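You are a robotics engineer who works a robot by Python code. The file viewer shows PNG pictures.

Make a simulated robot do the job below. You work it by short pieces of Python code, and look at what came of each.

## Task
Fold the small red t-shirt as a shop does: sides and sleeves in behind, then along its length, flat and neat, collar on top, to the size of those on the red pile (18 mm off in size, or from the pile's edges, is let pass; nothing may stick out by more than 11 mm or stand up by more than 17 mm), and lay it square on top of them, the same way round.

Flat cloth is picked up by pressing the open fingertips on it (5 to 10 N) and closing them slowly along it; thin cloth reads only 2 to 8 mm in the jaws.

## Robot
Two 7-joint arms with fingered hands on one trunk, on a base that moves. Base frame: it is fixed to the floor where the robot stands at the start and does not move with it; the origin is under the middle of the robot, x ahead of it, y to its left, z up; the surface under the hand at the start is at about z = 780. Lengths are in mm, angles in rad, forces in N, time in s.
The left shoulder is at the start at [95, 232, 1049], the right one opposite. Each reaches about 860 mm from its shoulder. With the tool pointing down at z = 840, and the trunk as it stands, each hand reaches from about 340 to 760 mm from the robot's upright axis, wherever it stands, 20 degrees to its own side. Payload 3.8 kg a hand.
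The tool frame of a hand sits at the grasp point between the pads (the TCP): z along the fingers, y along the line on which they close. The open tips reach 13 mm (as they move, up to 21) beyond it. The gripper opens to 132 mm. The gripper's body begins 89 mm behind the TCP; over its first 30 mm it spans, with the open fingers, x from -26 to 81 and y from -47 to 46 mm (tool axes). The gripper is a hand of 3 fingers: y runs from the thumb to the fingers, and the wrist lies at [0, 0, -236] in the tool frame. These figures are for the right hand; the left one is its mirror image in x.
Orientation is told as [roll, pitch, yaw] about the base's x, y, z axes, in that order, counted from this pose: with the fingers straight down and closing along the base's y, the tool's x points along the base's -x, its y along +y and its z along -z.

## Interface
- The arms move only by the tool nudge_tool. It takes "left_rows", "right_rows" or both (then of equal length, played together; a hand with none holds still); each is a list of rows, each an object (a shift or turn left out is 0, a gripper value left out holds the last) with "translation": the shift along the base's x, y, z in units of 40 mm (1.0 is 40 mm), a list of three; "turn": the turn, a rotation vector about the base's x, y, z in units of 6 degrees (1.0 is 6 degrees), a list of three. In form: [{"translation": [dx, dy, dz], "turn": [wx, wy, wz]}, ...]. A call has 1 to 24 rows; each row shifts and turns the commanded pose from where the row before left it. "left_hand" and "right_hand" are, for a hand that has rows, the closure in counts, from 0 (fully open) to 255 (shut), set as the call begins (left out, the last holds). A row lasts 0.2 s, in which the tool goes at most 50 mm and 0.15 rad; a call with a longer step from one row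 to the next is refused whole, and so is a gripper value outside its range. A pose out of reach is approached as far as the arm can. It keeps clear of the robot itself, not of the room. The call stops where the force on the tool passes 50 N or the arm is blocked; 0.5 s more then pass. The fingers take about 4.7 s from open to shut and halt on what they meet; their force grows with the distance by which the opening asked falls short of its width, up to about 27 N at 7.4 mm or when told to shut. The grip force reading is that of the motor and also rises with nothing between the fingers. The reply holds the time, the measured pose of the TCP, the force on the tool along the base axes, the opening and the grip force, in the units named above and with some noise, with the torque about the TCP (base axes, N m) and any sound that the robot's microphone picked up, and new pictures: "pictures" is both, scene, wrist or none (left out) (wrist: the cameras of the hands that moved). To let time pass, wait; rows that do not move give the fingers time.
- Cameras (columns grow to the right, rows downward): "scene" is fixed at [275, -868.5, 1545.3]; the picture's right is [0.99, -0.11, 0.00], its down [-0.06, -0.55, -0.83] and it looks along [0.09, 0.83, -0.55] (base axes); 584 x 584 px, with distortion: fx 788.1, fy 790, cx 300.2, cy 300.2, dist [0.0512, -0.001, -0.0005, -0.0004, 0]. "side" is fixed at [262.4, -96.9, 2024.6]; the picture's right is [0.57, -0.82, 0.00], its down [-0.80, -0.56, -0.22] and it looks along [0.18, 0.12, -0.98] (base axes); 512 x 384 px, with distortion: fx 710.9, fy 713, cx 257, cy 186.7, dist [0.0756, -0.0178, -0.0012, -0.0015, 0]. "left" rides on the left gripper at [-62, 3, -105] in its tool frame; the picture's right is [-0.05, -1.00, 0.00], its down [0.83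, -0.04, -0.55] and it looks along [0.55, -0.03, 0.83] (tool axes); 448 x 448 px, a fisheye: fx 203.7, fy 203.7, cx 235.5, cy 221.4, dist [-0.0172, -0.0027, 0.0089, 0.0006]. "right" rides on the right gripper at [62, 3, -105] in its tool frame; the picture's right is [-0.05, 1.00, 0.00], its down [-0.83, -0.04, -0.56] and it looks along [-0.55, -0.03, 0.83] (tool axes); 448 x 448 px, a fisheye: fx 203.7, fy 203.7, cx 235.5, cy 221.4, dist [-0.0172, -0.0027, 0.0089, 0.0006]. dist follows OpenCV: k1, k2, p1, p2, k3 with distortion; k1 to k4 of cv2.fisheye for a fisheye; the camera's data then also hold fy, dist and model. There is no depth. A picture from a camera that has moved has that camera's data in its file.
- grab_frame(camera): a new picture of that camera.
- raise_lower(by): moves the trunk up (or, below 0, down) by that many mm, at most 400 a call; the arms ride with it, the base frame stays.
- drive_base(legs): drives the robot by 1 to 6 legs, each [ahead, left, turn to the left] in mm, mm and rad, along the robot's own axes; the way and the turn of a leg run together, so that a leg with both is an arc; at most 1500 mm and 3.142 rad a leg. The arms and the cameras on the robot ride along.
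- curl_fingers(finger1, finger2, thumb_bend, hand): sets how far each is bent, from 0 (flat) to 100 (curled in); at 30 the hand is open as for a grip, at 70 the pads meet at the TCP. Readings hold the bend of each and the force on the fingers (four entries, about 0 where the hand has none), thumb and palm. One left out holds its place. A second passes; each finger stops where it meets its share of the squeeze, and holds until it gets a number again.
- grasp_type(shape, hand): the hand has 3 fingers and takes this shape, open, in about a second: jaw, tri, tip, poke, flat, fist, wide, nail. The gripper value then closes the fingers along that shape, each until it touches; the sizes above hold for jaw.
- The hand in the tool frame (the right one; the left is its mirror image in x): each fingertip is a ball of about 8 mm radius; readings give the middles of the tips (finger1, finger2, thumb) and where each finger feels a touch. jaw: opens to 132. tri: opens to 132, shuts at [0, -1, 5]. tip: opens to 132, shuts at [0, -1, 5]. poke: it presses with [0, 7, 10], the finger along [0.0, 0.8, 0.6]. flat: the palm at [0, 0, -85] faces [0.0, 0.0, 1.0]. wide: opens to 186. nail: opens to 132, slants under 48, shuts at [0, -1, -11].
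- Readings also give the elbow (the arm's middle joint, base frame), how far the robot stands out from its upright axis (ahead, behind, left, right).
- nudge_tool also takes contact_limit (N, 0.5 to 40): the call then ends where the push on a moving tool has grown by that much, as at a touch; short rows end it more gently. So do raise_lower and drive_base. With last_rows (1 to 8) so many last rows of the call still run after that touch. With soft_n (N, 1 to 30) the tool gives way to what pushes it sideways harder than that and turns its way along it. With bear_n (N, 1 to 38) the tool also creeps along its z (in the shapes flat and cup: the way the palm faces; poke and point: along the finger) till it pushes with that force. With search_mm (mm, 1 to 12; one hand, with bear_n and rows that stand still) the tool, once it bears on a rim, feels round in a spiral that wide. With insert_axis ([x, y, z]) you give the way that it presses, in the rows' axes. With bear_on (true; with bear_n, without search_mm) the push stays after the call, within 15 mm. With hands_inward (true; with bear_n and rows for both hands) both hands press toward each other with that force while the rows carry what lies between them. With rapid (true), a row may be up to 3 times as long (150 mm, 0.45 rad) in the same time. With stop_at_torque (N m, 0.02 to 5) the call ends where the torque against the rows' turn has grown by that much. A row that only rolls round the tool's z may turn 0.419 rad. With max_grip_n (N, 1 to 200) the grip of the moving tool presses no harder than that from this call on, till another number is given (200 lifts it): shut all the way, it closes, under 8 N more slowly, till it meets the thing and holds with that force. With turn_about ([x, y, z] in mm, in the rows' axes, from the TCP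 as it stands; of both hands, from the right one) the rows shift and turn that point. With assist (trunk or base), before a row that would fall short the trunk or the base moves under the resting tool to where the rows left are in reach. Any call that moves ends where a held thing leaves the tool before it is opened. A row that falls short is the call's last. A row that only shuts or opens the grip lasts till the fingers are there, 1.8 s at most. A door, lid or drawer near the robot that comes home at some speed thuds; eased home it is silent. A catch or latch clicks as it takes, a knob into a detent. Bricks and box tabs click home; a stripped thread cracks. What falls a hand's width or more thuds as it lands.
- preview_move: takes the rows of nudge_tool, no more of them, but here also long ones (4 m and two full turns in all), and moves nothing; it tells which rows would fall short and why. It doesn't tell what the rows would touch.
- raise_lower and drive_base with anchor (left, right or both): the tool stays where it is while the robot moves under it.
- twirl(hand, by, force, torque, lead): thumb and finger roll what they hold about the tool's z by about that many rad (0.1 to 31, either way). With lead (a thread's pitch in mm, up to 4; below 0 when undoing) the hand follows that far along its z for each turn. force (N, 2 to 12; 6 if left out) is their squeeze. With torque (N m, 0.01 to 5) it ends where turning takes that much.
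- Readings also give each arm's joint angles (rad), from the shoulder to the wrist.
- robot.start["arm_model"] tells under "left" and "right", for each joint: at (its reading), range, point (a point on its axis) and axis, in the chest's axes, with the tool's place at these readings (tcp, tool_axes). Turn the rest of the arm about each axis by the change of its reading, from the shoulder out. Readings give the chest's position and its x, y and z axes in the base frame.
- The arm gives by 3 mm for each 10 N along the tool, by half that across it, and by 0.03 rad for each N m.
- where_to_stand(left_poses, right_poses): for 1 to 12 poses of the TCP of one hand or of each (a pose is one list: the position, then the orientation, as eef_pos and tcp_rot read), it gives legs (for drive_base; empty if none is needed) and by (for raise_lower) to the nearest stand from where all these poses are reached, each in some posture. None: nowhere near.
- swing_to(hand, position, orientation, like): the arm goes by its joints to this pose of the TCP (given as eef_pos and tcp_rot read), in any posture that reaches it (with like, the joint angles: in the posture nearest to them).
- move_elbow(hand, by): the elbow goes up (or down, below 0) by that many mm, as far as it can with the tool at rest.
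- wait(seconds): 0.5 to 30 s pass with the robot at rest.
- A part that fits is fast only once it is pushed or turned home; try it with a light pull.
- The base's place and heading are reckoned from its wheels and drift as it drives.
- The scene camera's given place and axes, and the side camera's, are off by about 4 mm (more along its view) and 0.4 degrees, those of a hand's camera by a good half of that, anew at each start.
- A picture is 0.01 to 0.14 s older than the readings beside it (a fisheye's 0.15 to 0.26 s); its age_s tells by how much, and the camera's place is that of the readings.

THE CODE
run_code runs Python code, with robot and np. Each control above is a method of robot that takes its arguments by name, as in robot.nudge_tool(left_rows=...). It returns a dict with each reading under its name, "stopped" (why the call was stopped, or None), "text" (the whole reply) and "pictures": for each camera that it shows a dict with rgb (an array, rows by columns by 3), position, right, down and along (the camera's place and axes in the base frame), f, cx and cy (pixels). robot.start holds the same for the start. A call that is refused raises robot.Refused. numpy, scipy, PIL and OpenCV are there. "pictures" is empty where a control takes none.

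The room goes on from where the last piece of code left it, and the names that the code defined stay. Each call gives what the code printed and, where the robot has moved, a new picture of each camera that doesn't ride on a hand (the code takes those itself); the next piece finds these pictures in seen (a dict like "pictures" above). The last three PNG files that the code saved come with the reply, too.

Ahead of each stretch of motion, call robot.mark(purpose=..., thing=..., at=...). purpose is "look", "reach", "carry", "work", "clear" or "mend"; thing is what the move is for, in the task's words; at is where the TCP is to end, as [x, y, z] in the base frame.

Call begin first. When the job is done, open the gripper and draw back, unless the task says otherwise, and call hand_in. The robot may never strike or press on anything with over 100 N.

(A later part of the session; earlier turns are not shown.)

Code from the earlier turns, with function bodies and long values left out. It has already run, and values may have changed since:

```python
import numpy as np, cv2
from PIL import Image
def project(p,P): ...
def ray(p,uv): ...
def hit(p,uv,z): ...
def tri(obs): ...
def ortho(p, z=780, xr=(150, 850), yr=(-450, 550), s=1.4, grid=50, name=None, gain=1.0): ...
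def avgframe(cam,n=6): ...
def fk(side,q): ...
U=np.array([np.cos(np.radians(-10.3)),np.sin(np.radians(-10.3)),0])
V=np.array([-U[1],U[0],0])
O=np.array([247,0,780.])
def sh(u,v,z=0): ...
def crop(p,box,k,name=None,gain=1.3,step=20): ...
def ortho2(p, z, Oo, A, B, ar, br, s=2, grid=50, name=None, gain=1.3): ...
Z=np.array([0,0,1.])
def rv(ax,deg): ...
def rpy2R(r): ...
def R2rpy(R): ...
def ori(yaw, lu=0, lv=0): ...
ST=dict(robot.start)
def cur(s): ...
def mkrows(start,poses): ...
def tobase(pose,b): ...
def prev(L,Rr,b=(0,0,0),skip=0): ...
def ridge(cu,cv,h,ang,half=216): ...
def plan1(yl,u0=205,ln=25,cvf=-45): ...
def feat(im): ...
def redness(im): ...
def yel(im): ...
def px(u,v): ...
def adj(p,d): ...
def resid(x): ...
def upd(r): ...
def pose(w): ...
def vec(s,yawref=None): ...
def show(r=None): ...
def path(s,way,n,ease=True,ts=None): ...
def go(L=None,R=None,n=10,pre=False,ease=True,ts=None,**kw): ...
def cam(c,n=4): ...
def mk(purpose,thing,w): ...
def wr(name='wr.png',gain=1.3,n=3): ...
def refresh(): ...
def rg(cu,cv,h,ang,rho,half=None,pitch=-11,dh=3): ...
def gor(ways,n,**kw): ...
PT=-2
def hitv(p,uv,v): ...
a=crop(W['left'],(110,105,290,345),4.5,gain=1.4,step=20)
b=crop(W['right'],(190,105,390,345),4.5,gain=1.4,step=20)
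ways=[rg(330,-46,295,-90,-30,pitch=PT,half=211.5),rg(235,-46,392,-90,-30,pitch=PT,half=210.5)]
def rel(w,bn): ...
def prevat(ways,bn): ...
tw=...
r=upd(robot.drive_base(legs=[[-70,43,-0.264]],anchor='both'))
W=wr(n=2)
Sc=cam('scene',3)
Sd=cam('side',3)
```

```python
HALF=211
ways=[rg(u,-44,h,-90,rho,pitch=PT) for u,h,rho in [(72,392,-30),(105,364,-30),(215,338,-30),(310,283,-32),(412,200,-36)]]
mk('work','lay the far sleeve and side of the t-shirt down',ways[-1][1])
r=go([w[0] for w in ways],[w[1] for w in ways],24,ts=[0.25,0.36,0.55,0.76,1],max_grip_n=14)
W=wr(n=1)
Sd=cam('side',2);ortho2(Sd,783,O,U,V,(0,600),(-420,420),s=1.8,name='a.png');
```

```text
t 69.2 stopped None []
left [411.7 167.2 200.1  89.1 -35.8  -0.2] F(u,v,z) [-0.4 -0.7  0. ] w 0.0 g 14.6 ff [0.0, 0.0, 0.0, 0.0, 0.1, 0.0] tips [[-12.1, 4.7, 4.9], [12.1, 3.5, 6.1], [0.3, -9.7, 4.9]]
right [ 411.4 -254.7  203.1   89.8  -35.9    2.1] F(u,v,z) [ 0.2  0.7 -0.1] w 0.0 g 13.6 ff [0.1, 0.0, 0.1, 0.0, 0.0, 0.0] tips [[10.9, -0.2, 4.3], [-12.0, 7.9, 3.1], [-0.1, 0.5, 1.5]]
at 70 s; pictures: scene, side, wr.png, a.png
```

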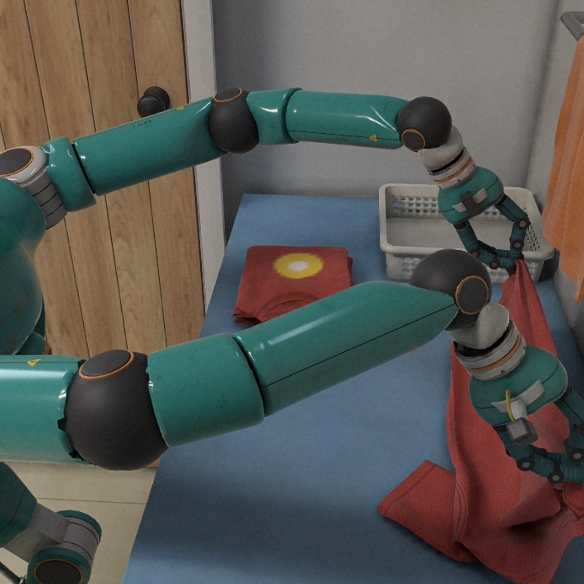

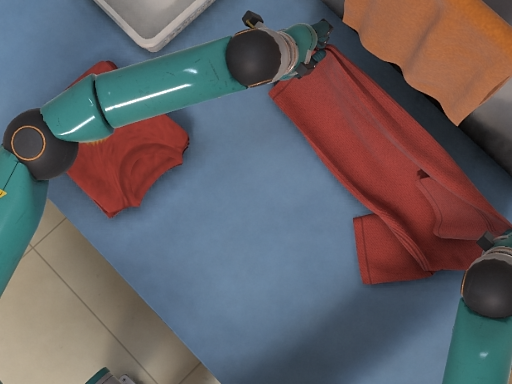

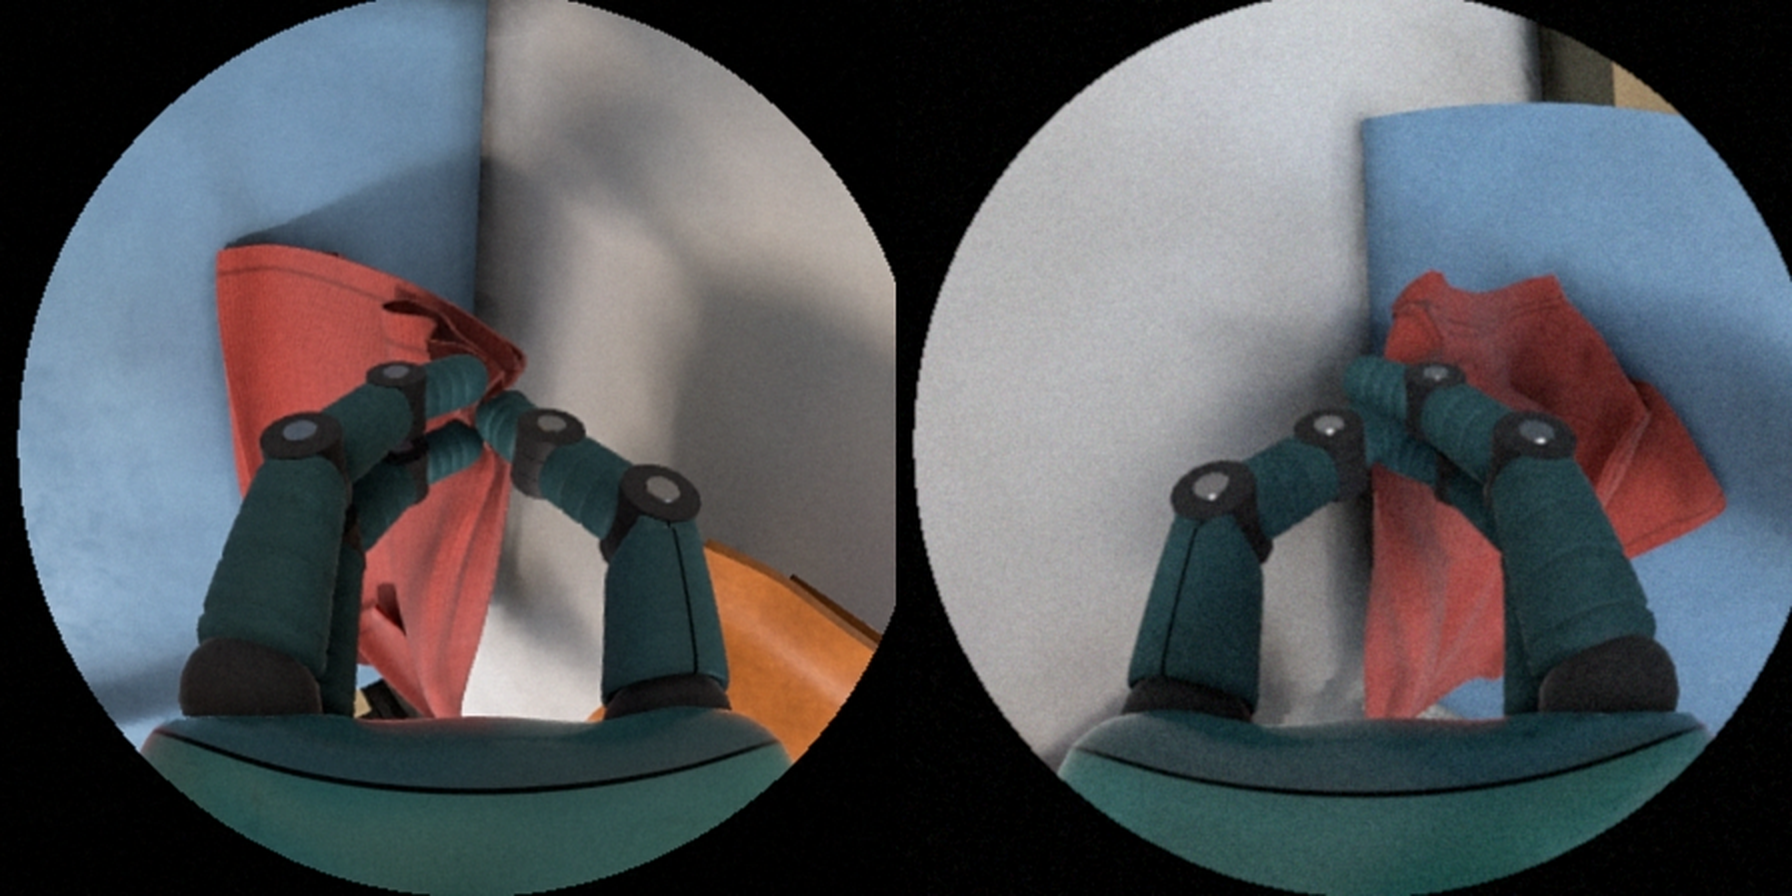

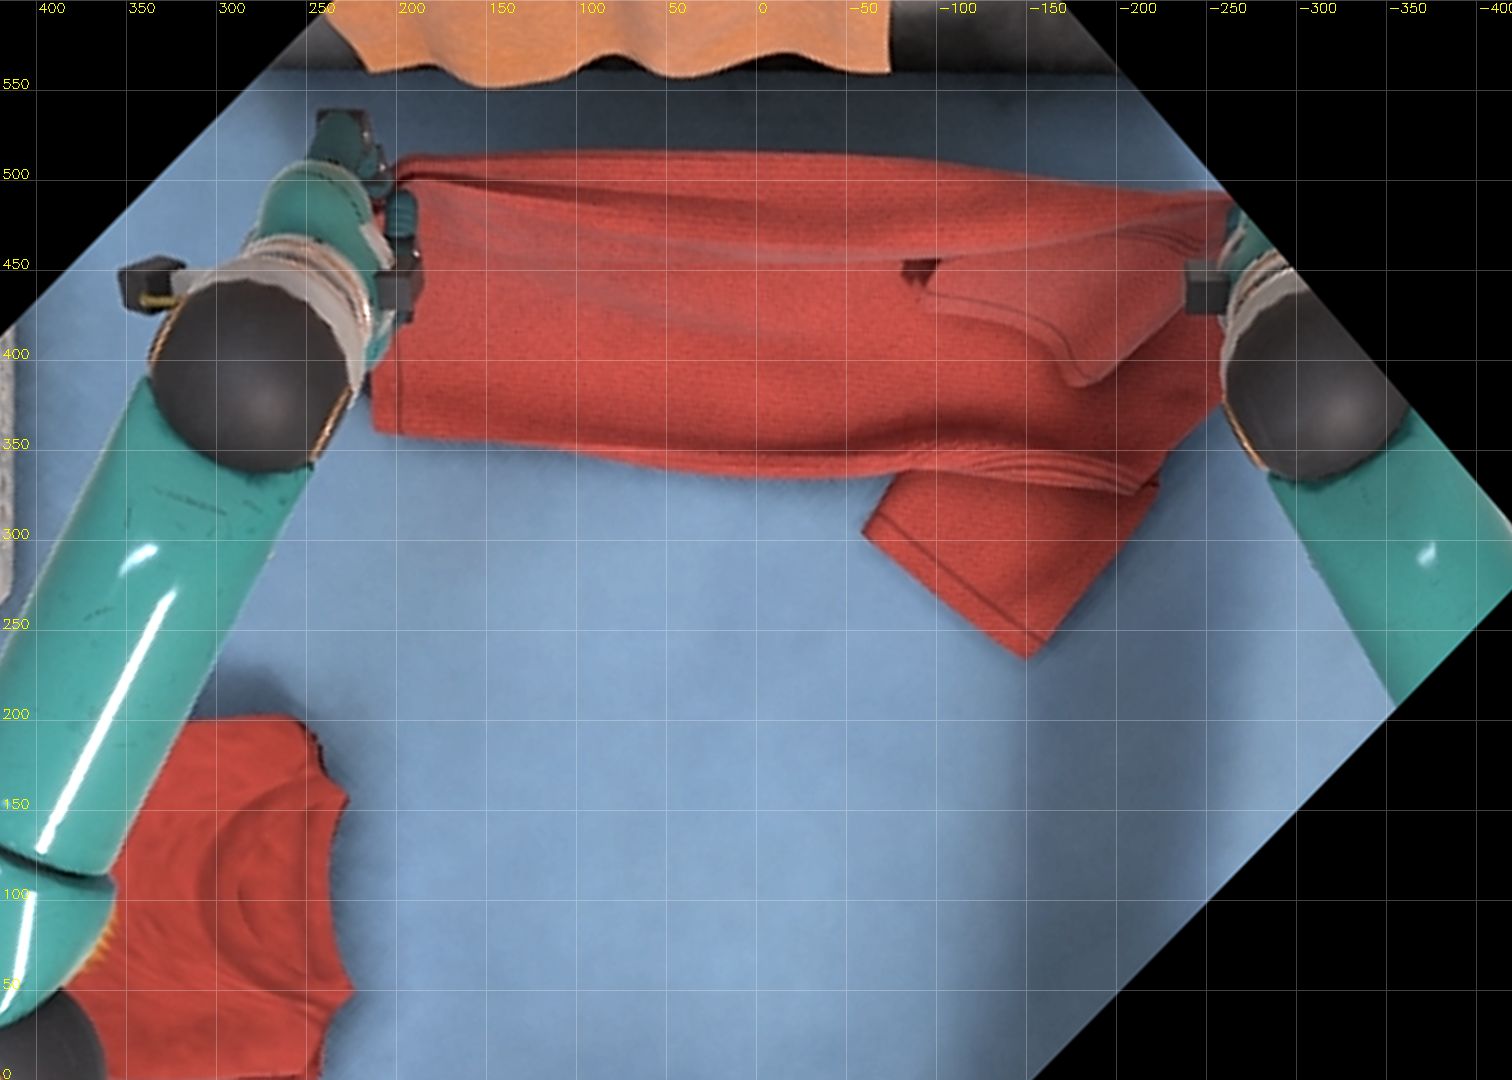

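```python
W=wr(n=6)
a=crop(W['left'],(95,105,275,345),4.5,gain=1.4,step=20);b=crop(W['right'],(215,105,425,345),4.5,gain=1.4,step=20)
Image.fromarray(np.hstack([a,b])).save('z.png')
Sd=cam('side',8);crop(Sd,(260,30,512,290),5,'a.png',gain=1.6)
Sc=cam('scene',8);crop(Sc,(370,320,584,584),4.5,'s.png',gain=1.6);
def uvh(X): d=X-O;return np.array([d@U,d@V,d[2]]).round(1)
X,e=tri([(Sd,(268.5,94)),(W['left'],(109,126))]);print(uvh(X),e)
```

```text
[358.8 211.4   2.7] [np.float64(2.6939258633244982), np.float64(2.693925863324457)]
at 70 s; pictures: z.png, a.png, s.png
```

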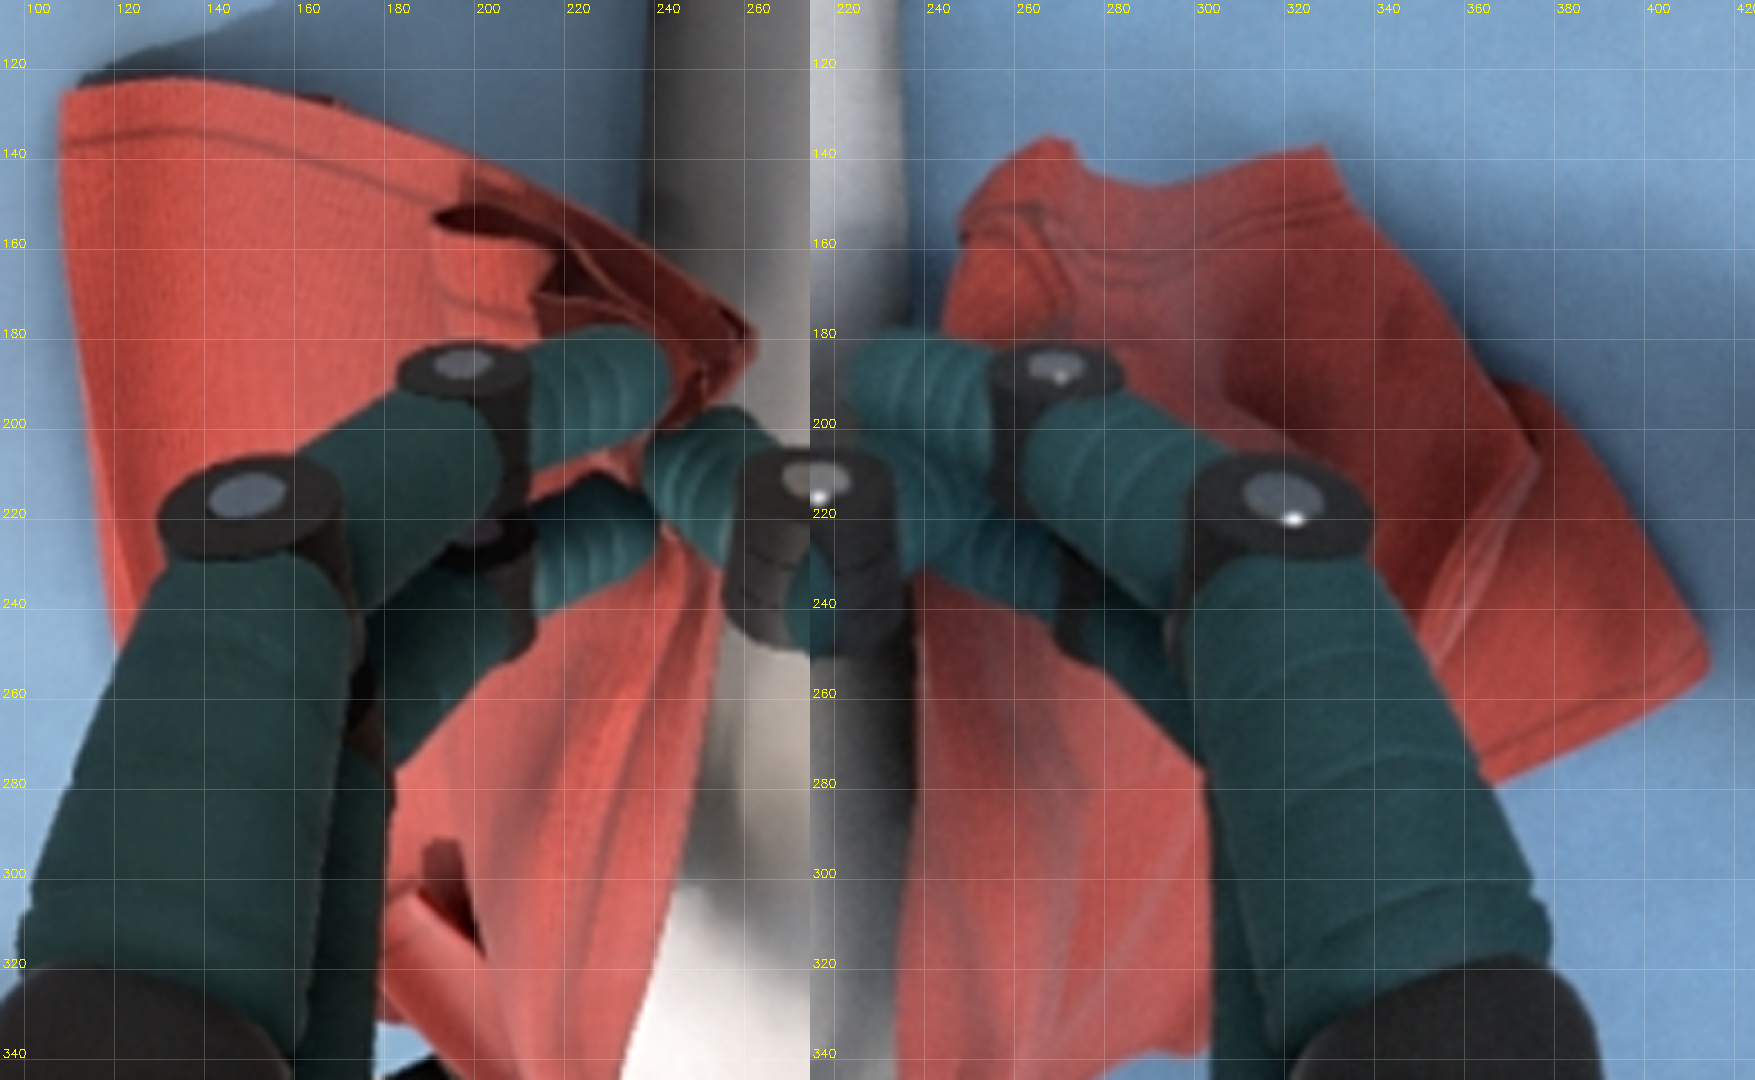

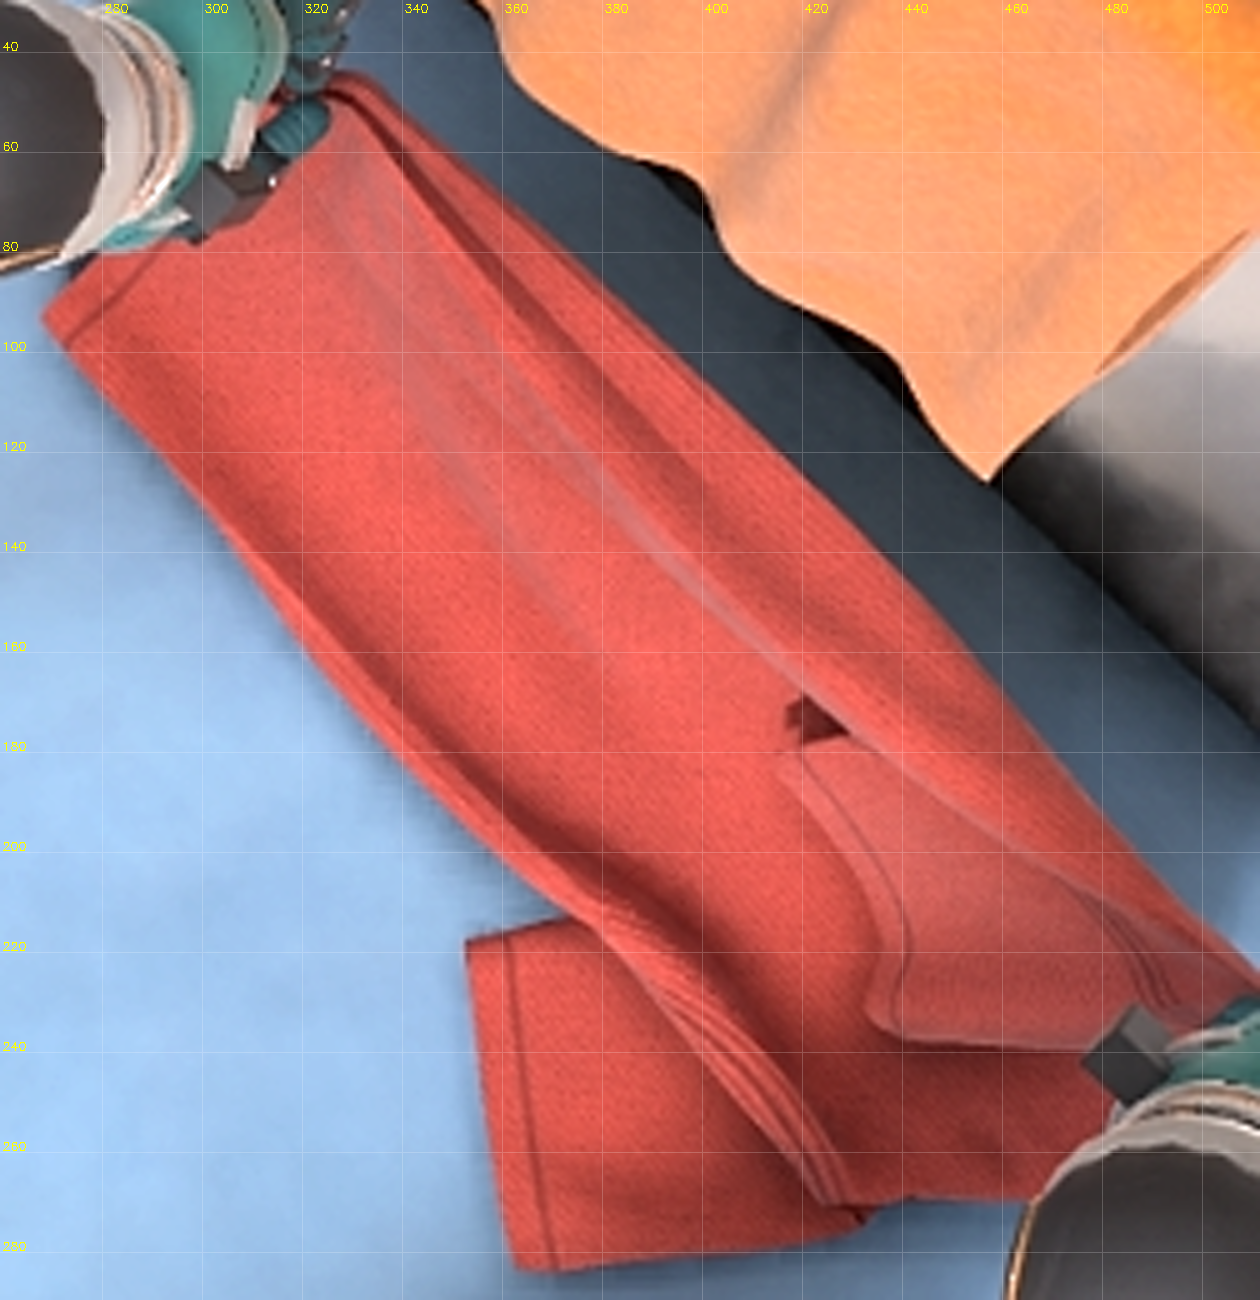

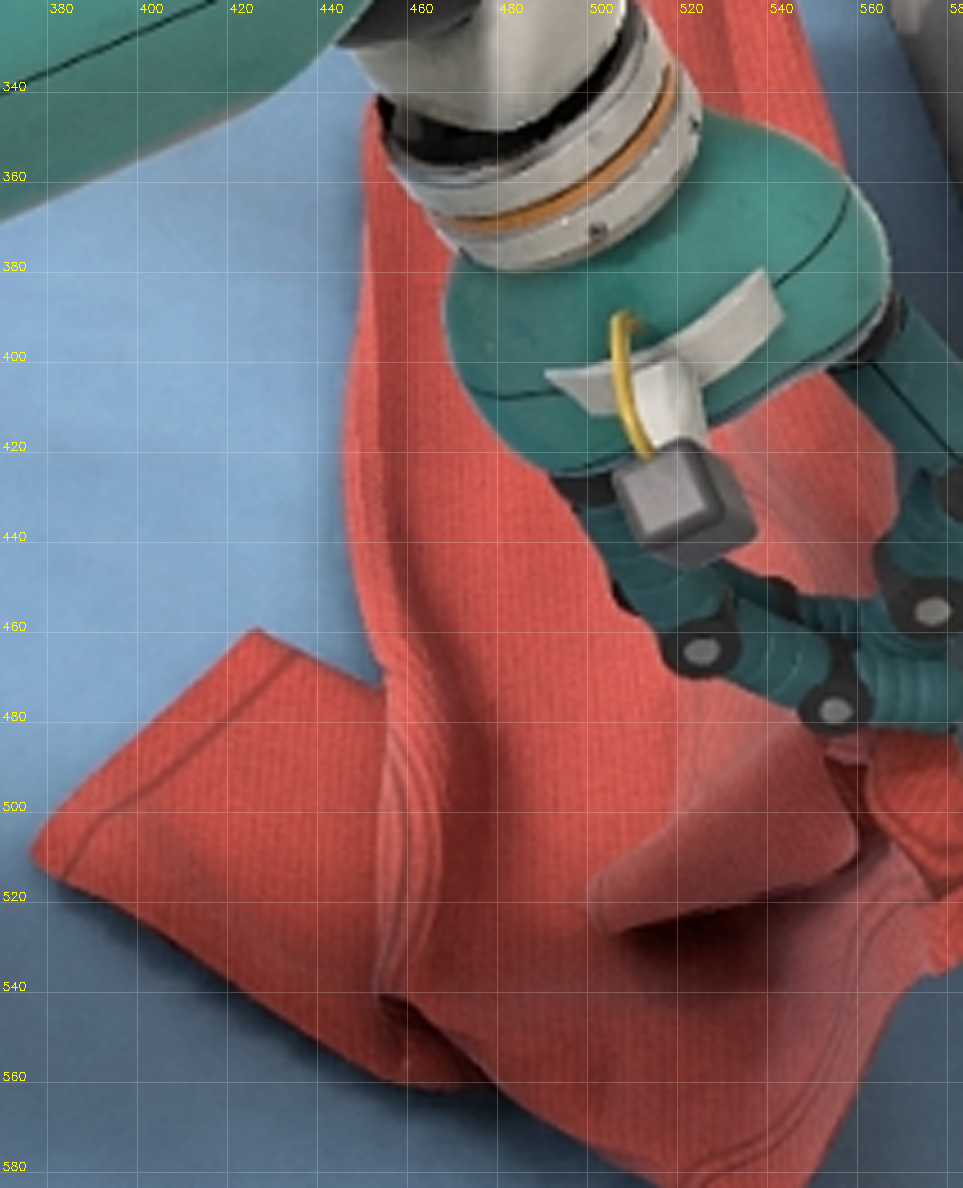

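```python
def T(*o): X,e=tri(list(o));return uvh(X),np.round(e,1)
print('near sleeve tip',T((Sd,(434,234)),(Sc,(501,524))))
print('far shoulder seam',T((Sd,(424,270)),(Sc,(454,540)),(W['right'],(376,206))))
print('far sleeve tip',T((Sd,(363,283)),(Sc,(377,510)),(W['right'],(414,252))))
print('far sleeve lower',T((Sd,(352.5,218)),(Sc,(426,459.5))))
print('far armpit',T((Sd,(376,213)),(Sc,(455,472))))
print('near sleeve lower',T((Sd,(416,184)),(W['left'],(180,310))))
for nm,uv in [('near collar tip',(433,343)),('far collar tip',(385,445))]:
    print(nm,[hitv(Sc,uv,v).round() for v in (-325,-305,-285)])
for nm,uv in [('near collar tip',(267,135)),('far collar tip',(329,137))]:
    print(nm,[hitv(W['right'],uv,v).round() for v in (-325,-315,-305,-295)])
print(uvh(W['right']['position']))
```

```text
near sleeve tip (array([ 381.2, -177.3,   19.9]), array([1., 1.]))
far shoulder seam (array([ 321. , -207.2,   23.3]), array([0.5, 2.1, 2.2]))
far sleeve tip (array([ 233.4, -150.4,    5.5]), array([0.8, 2.6, 2.5]))
far sleeve lower (array([303. , -58.5,   4. ]), array([0.7, 0.7]))
far armpit (array([338.8, -81.5,   6.6]), array([0.3, 0.3]))
near sleeve lower (array([396. , -94.7,  78.6]), array([8.3, 8.3]))
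near collar tip [array([ 255., -325.,  391.]), array([ 258., -305.,  376.]), array([ 261., -285.,  362.])]
far collar tip [array([ 224., -325.,  277.]), array([ 225., -305.,  258.]), array([ 227., -285.,  240.])]
near collar tip [array([ 304., -325.,  369.]), array([ 340., -315.,  302.]), array([ 375., -305.,  234.]), array([ 410., -295.,  167.])]
far collar tip [array([ 328., -325.,  390.]), array([ 344., -315.,  305.]), array([ 360., -305.,  220.]), array([ 375., -295.,  135.])]
[ 347.4 -312.8  286.8]
at 70 s; pictures: none, as the robot has not moved
```

```python
def lr(lu_,lv_,lh,ru,rv_,rh,rho,pitch=None):
    pitch=PT if pitch is None else pitch
    ang=np.degrees(np.arctan2(rv_-lv_,ru-lu_));c,s=np.cos(np.radians(ang)),np.sin(np.radians(ang))
    return ((lu_,lv_,lh,179+ang,-rho*s,rho*c),(ru,rv_,rh,180+ang,pitch*c-rho*s,pitch*s+rho*c))
def gw(ways,n,**kw): return go([w[0] for w in ways],[w[1] for w in ways],n,**kw)
for u,rho in [(505,-54),(515,-58),(495,-52)]:
    gw([lr(u,166,608-u,u+5,-256,612-u,rho)],8,pre=True)
```

```text
left_rows max step 21.0374801911623 2.8426434094262683
right_rows max step 21.51650351133602 2.8319457547218145
every row is in reach
left fingertips at the last pose, as now bent (base frame): [[777.0, 85.0, 877.0], [774.0, 61.0, 876.0], [782.0, 71.0, 888.0]]
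right fingertips at the last pose, as now bent (base frame): [[705.0, -355.0, 886.0], [705.0, -331.0, 879.0], [705.0, -343.0, 885.0]]
left_rows max step 23.246701535746453 3.4673963943291133
right_rows max step 23.72596171717548 3.456320821956412
every row is in reach
left fingertips at the last pose, as now bent (base frame): [[787.0, 82.0, 867.0], [784.0, 59.0, 866.0], [791.0, 69.0, 879.0]]
right fingertips at the last pose, as now bent (base frame): [[715.0, -357.0, 876.0], [715.0, -333.0, 868.0], [715.0, -345.0, 875.0]]
left_rows max step 18.828373224870386 2.5303129384747063
right_rows max step 19.307102638712895 2.519869995596273
every row is in reach
left fingertips at the last pose, as now bent (base frame): [[767.0, 86.0, 887.0], [764.0, 63.0, 886.0], [772.0, 73.0, 898.0]]
right fingertips at the last pose, as now bent (base frame): [[695.0, -354.0, 895.0], [695.0, -330.0, 888.0], [695.0, -342.0, 895.0]]
at 70 s; pictures: scene, side
```

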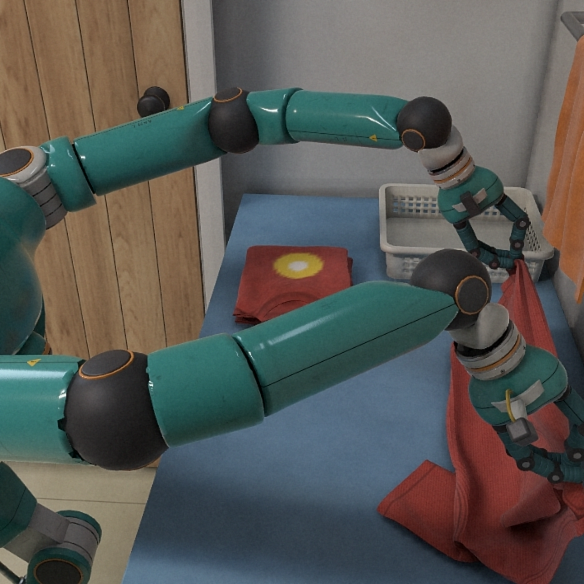

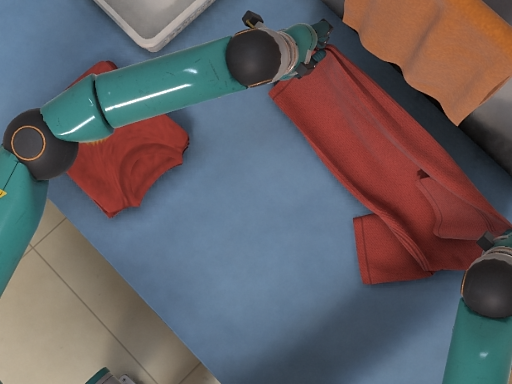

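```python
ways=[lr(452,166,147,458,-256,155,-49),lr(506,164,100,513,-258,103,-55)]
mk('work','lay the far shoulder of the t-shirt flat',ways[-1][1])
r=gw(ways,8)
W=wr(n=2)
Sd=cam('side',3);ortho2(Sd,783,O,U,V,(150,600),(-420,320),s=2.2,name='a.png');
```

```text
t 71.9 stopped None []
left [505.9 163.4 100.1  89.5 -55.2  -0.6] F(u,v,z) [-0.4 -0.3  0.2] w 0.0 g 13.8 ff [0.0, 0.0, 0.0, 0.0, 0.0, 0.0] tips [[-12.1, 4.7, 4.9], [12.1, 3.5, 6.1], [0.3, -9.7, 4.9]]
right [ 513.7 -257.5  102.8   91.2  -55.1    0.7] F(u,v,z) [ 0.4  0.9 -0.1] w 0.0 g 13.3 ff [0.1, 0.1, 0.0, 0.0, 0.1, 0.1] tips [[10.9, -0.2, 4.3], [-12.0, 7.9, 3.1], [-0.1, 0.5, 1.5]]
at 72 s; pictures: scene, side, wr.png, a.png
```

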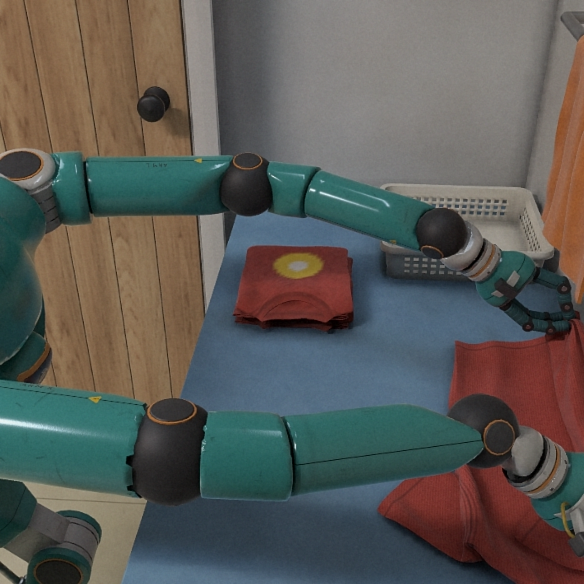

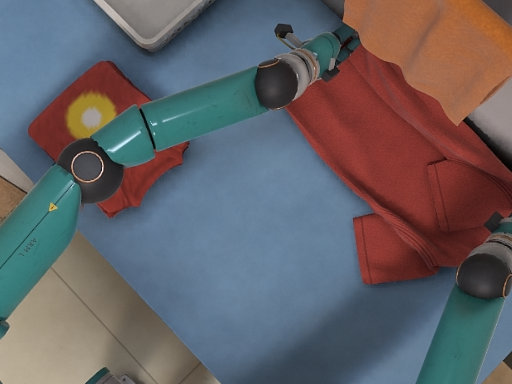

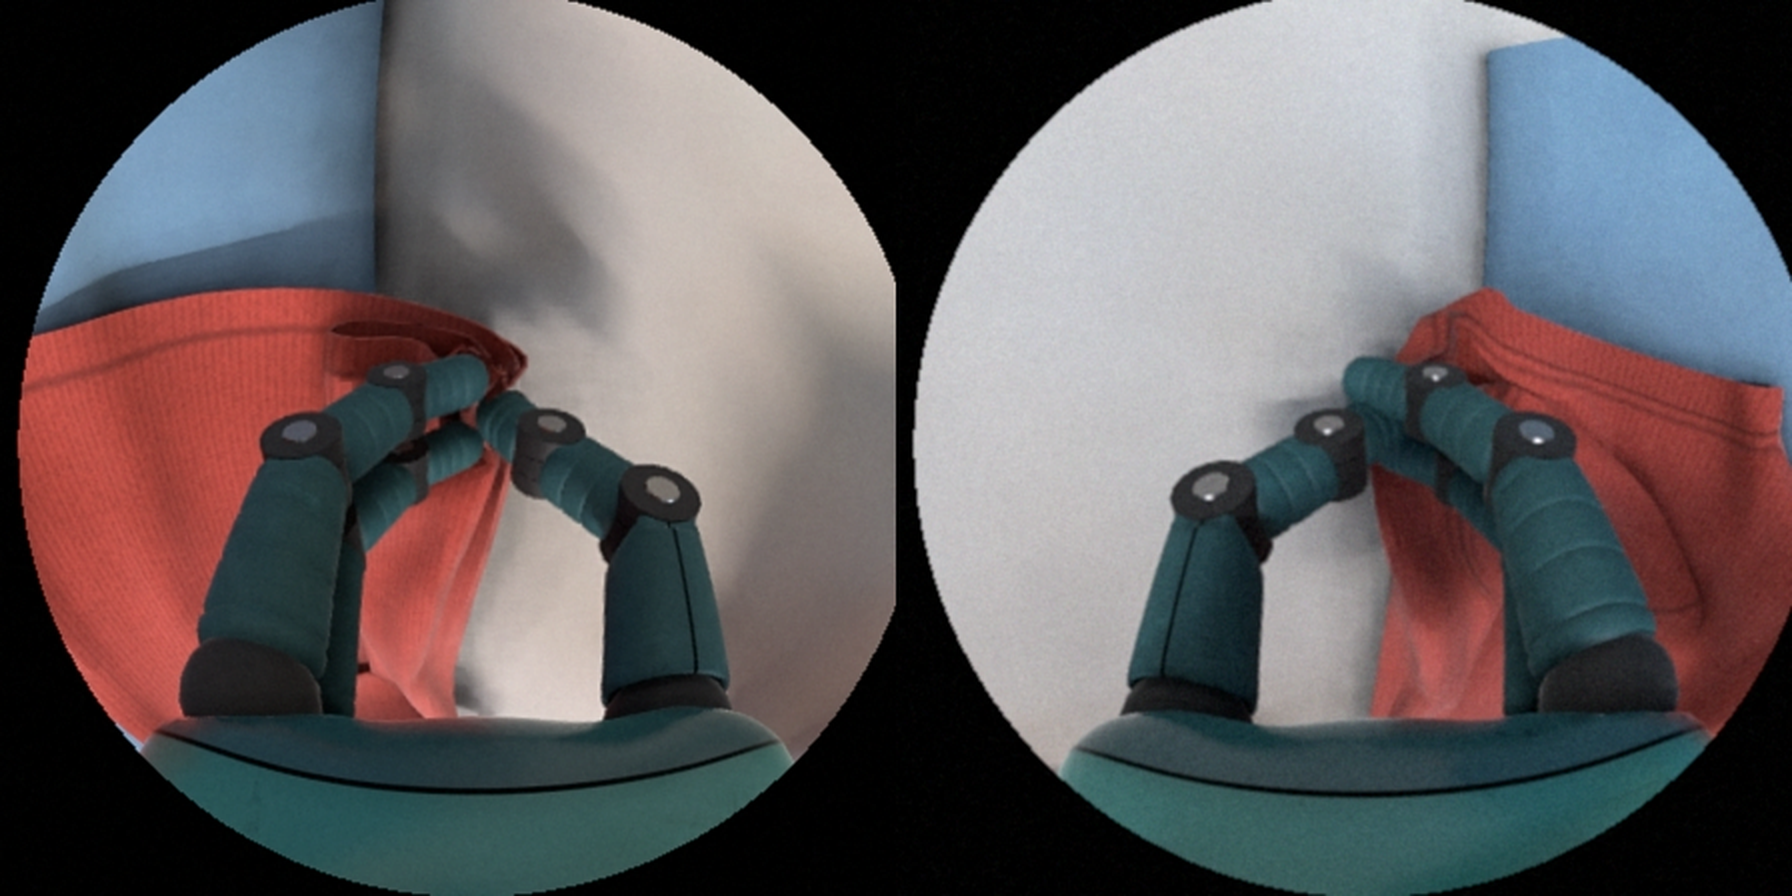

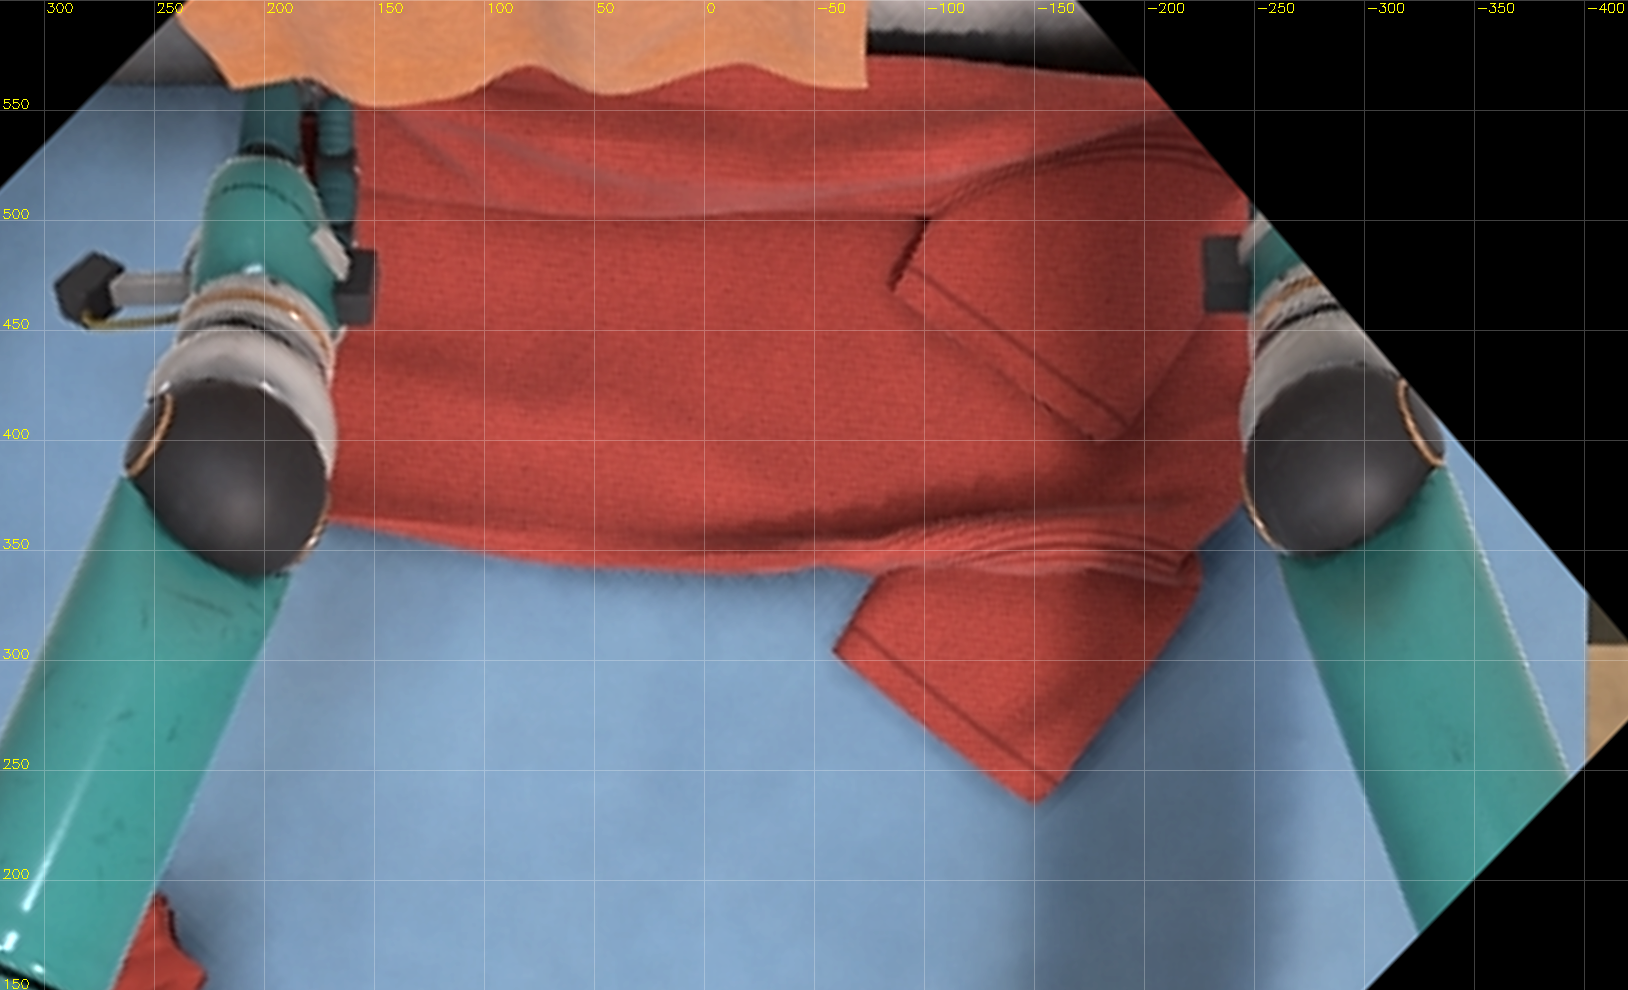

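```python
r=gw([lr(507,158,100,520,-262,138,-55)],4)
W=wr(n=2)
Sd=cam('side',3);ortho2(Sd,783,O,U,V,(150,600),(-420,320),s=2.2,name='a.png');
Sc=cam('scene',3);crop(Sc,(370,320,584,584),4,'s.png',gain=1.6);
```

```text
t 73.5 stopped None []
left [507.1 158.1 100.   91.  -55.1  -1.6] F(u,v,z) [-0.3 -0.4  0.2] w 0.0 g 14.7 ff [0.0, 0.1, 0.0, 0.1, 0.0, 0.0] tips [[-12.1, 4.7, 4.9], [12.1, 3.5, 6.1], [0.3, -9.7, 4.9]]
right [ 519.7 -261.8  138.5   91.7  -55.1    0.1] F(u,v,z) [ 0.1  1.  -0.4] w 0.0 g 13.6 ff [0.1, 0.0, 0.0, 0.0, 0.0, 0.0] tips [[10.9, -0.2, 4.3], [-12.0, 7.9, 3.1], [-0.1, 0.5, 1.5]]
at 74 s; pictures: scene, side, wr.png, a.png, s.png
```

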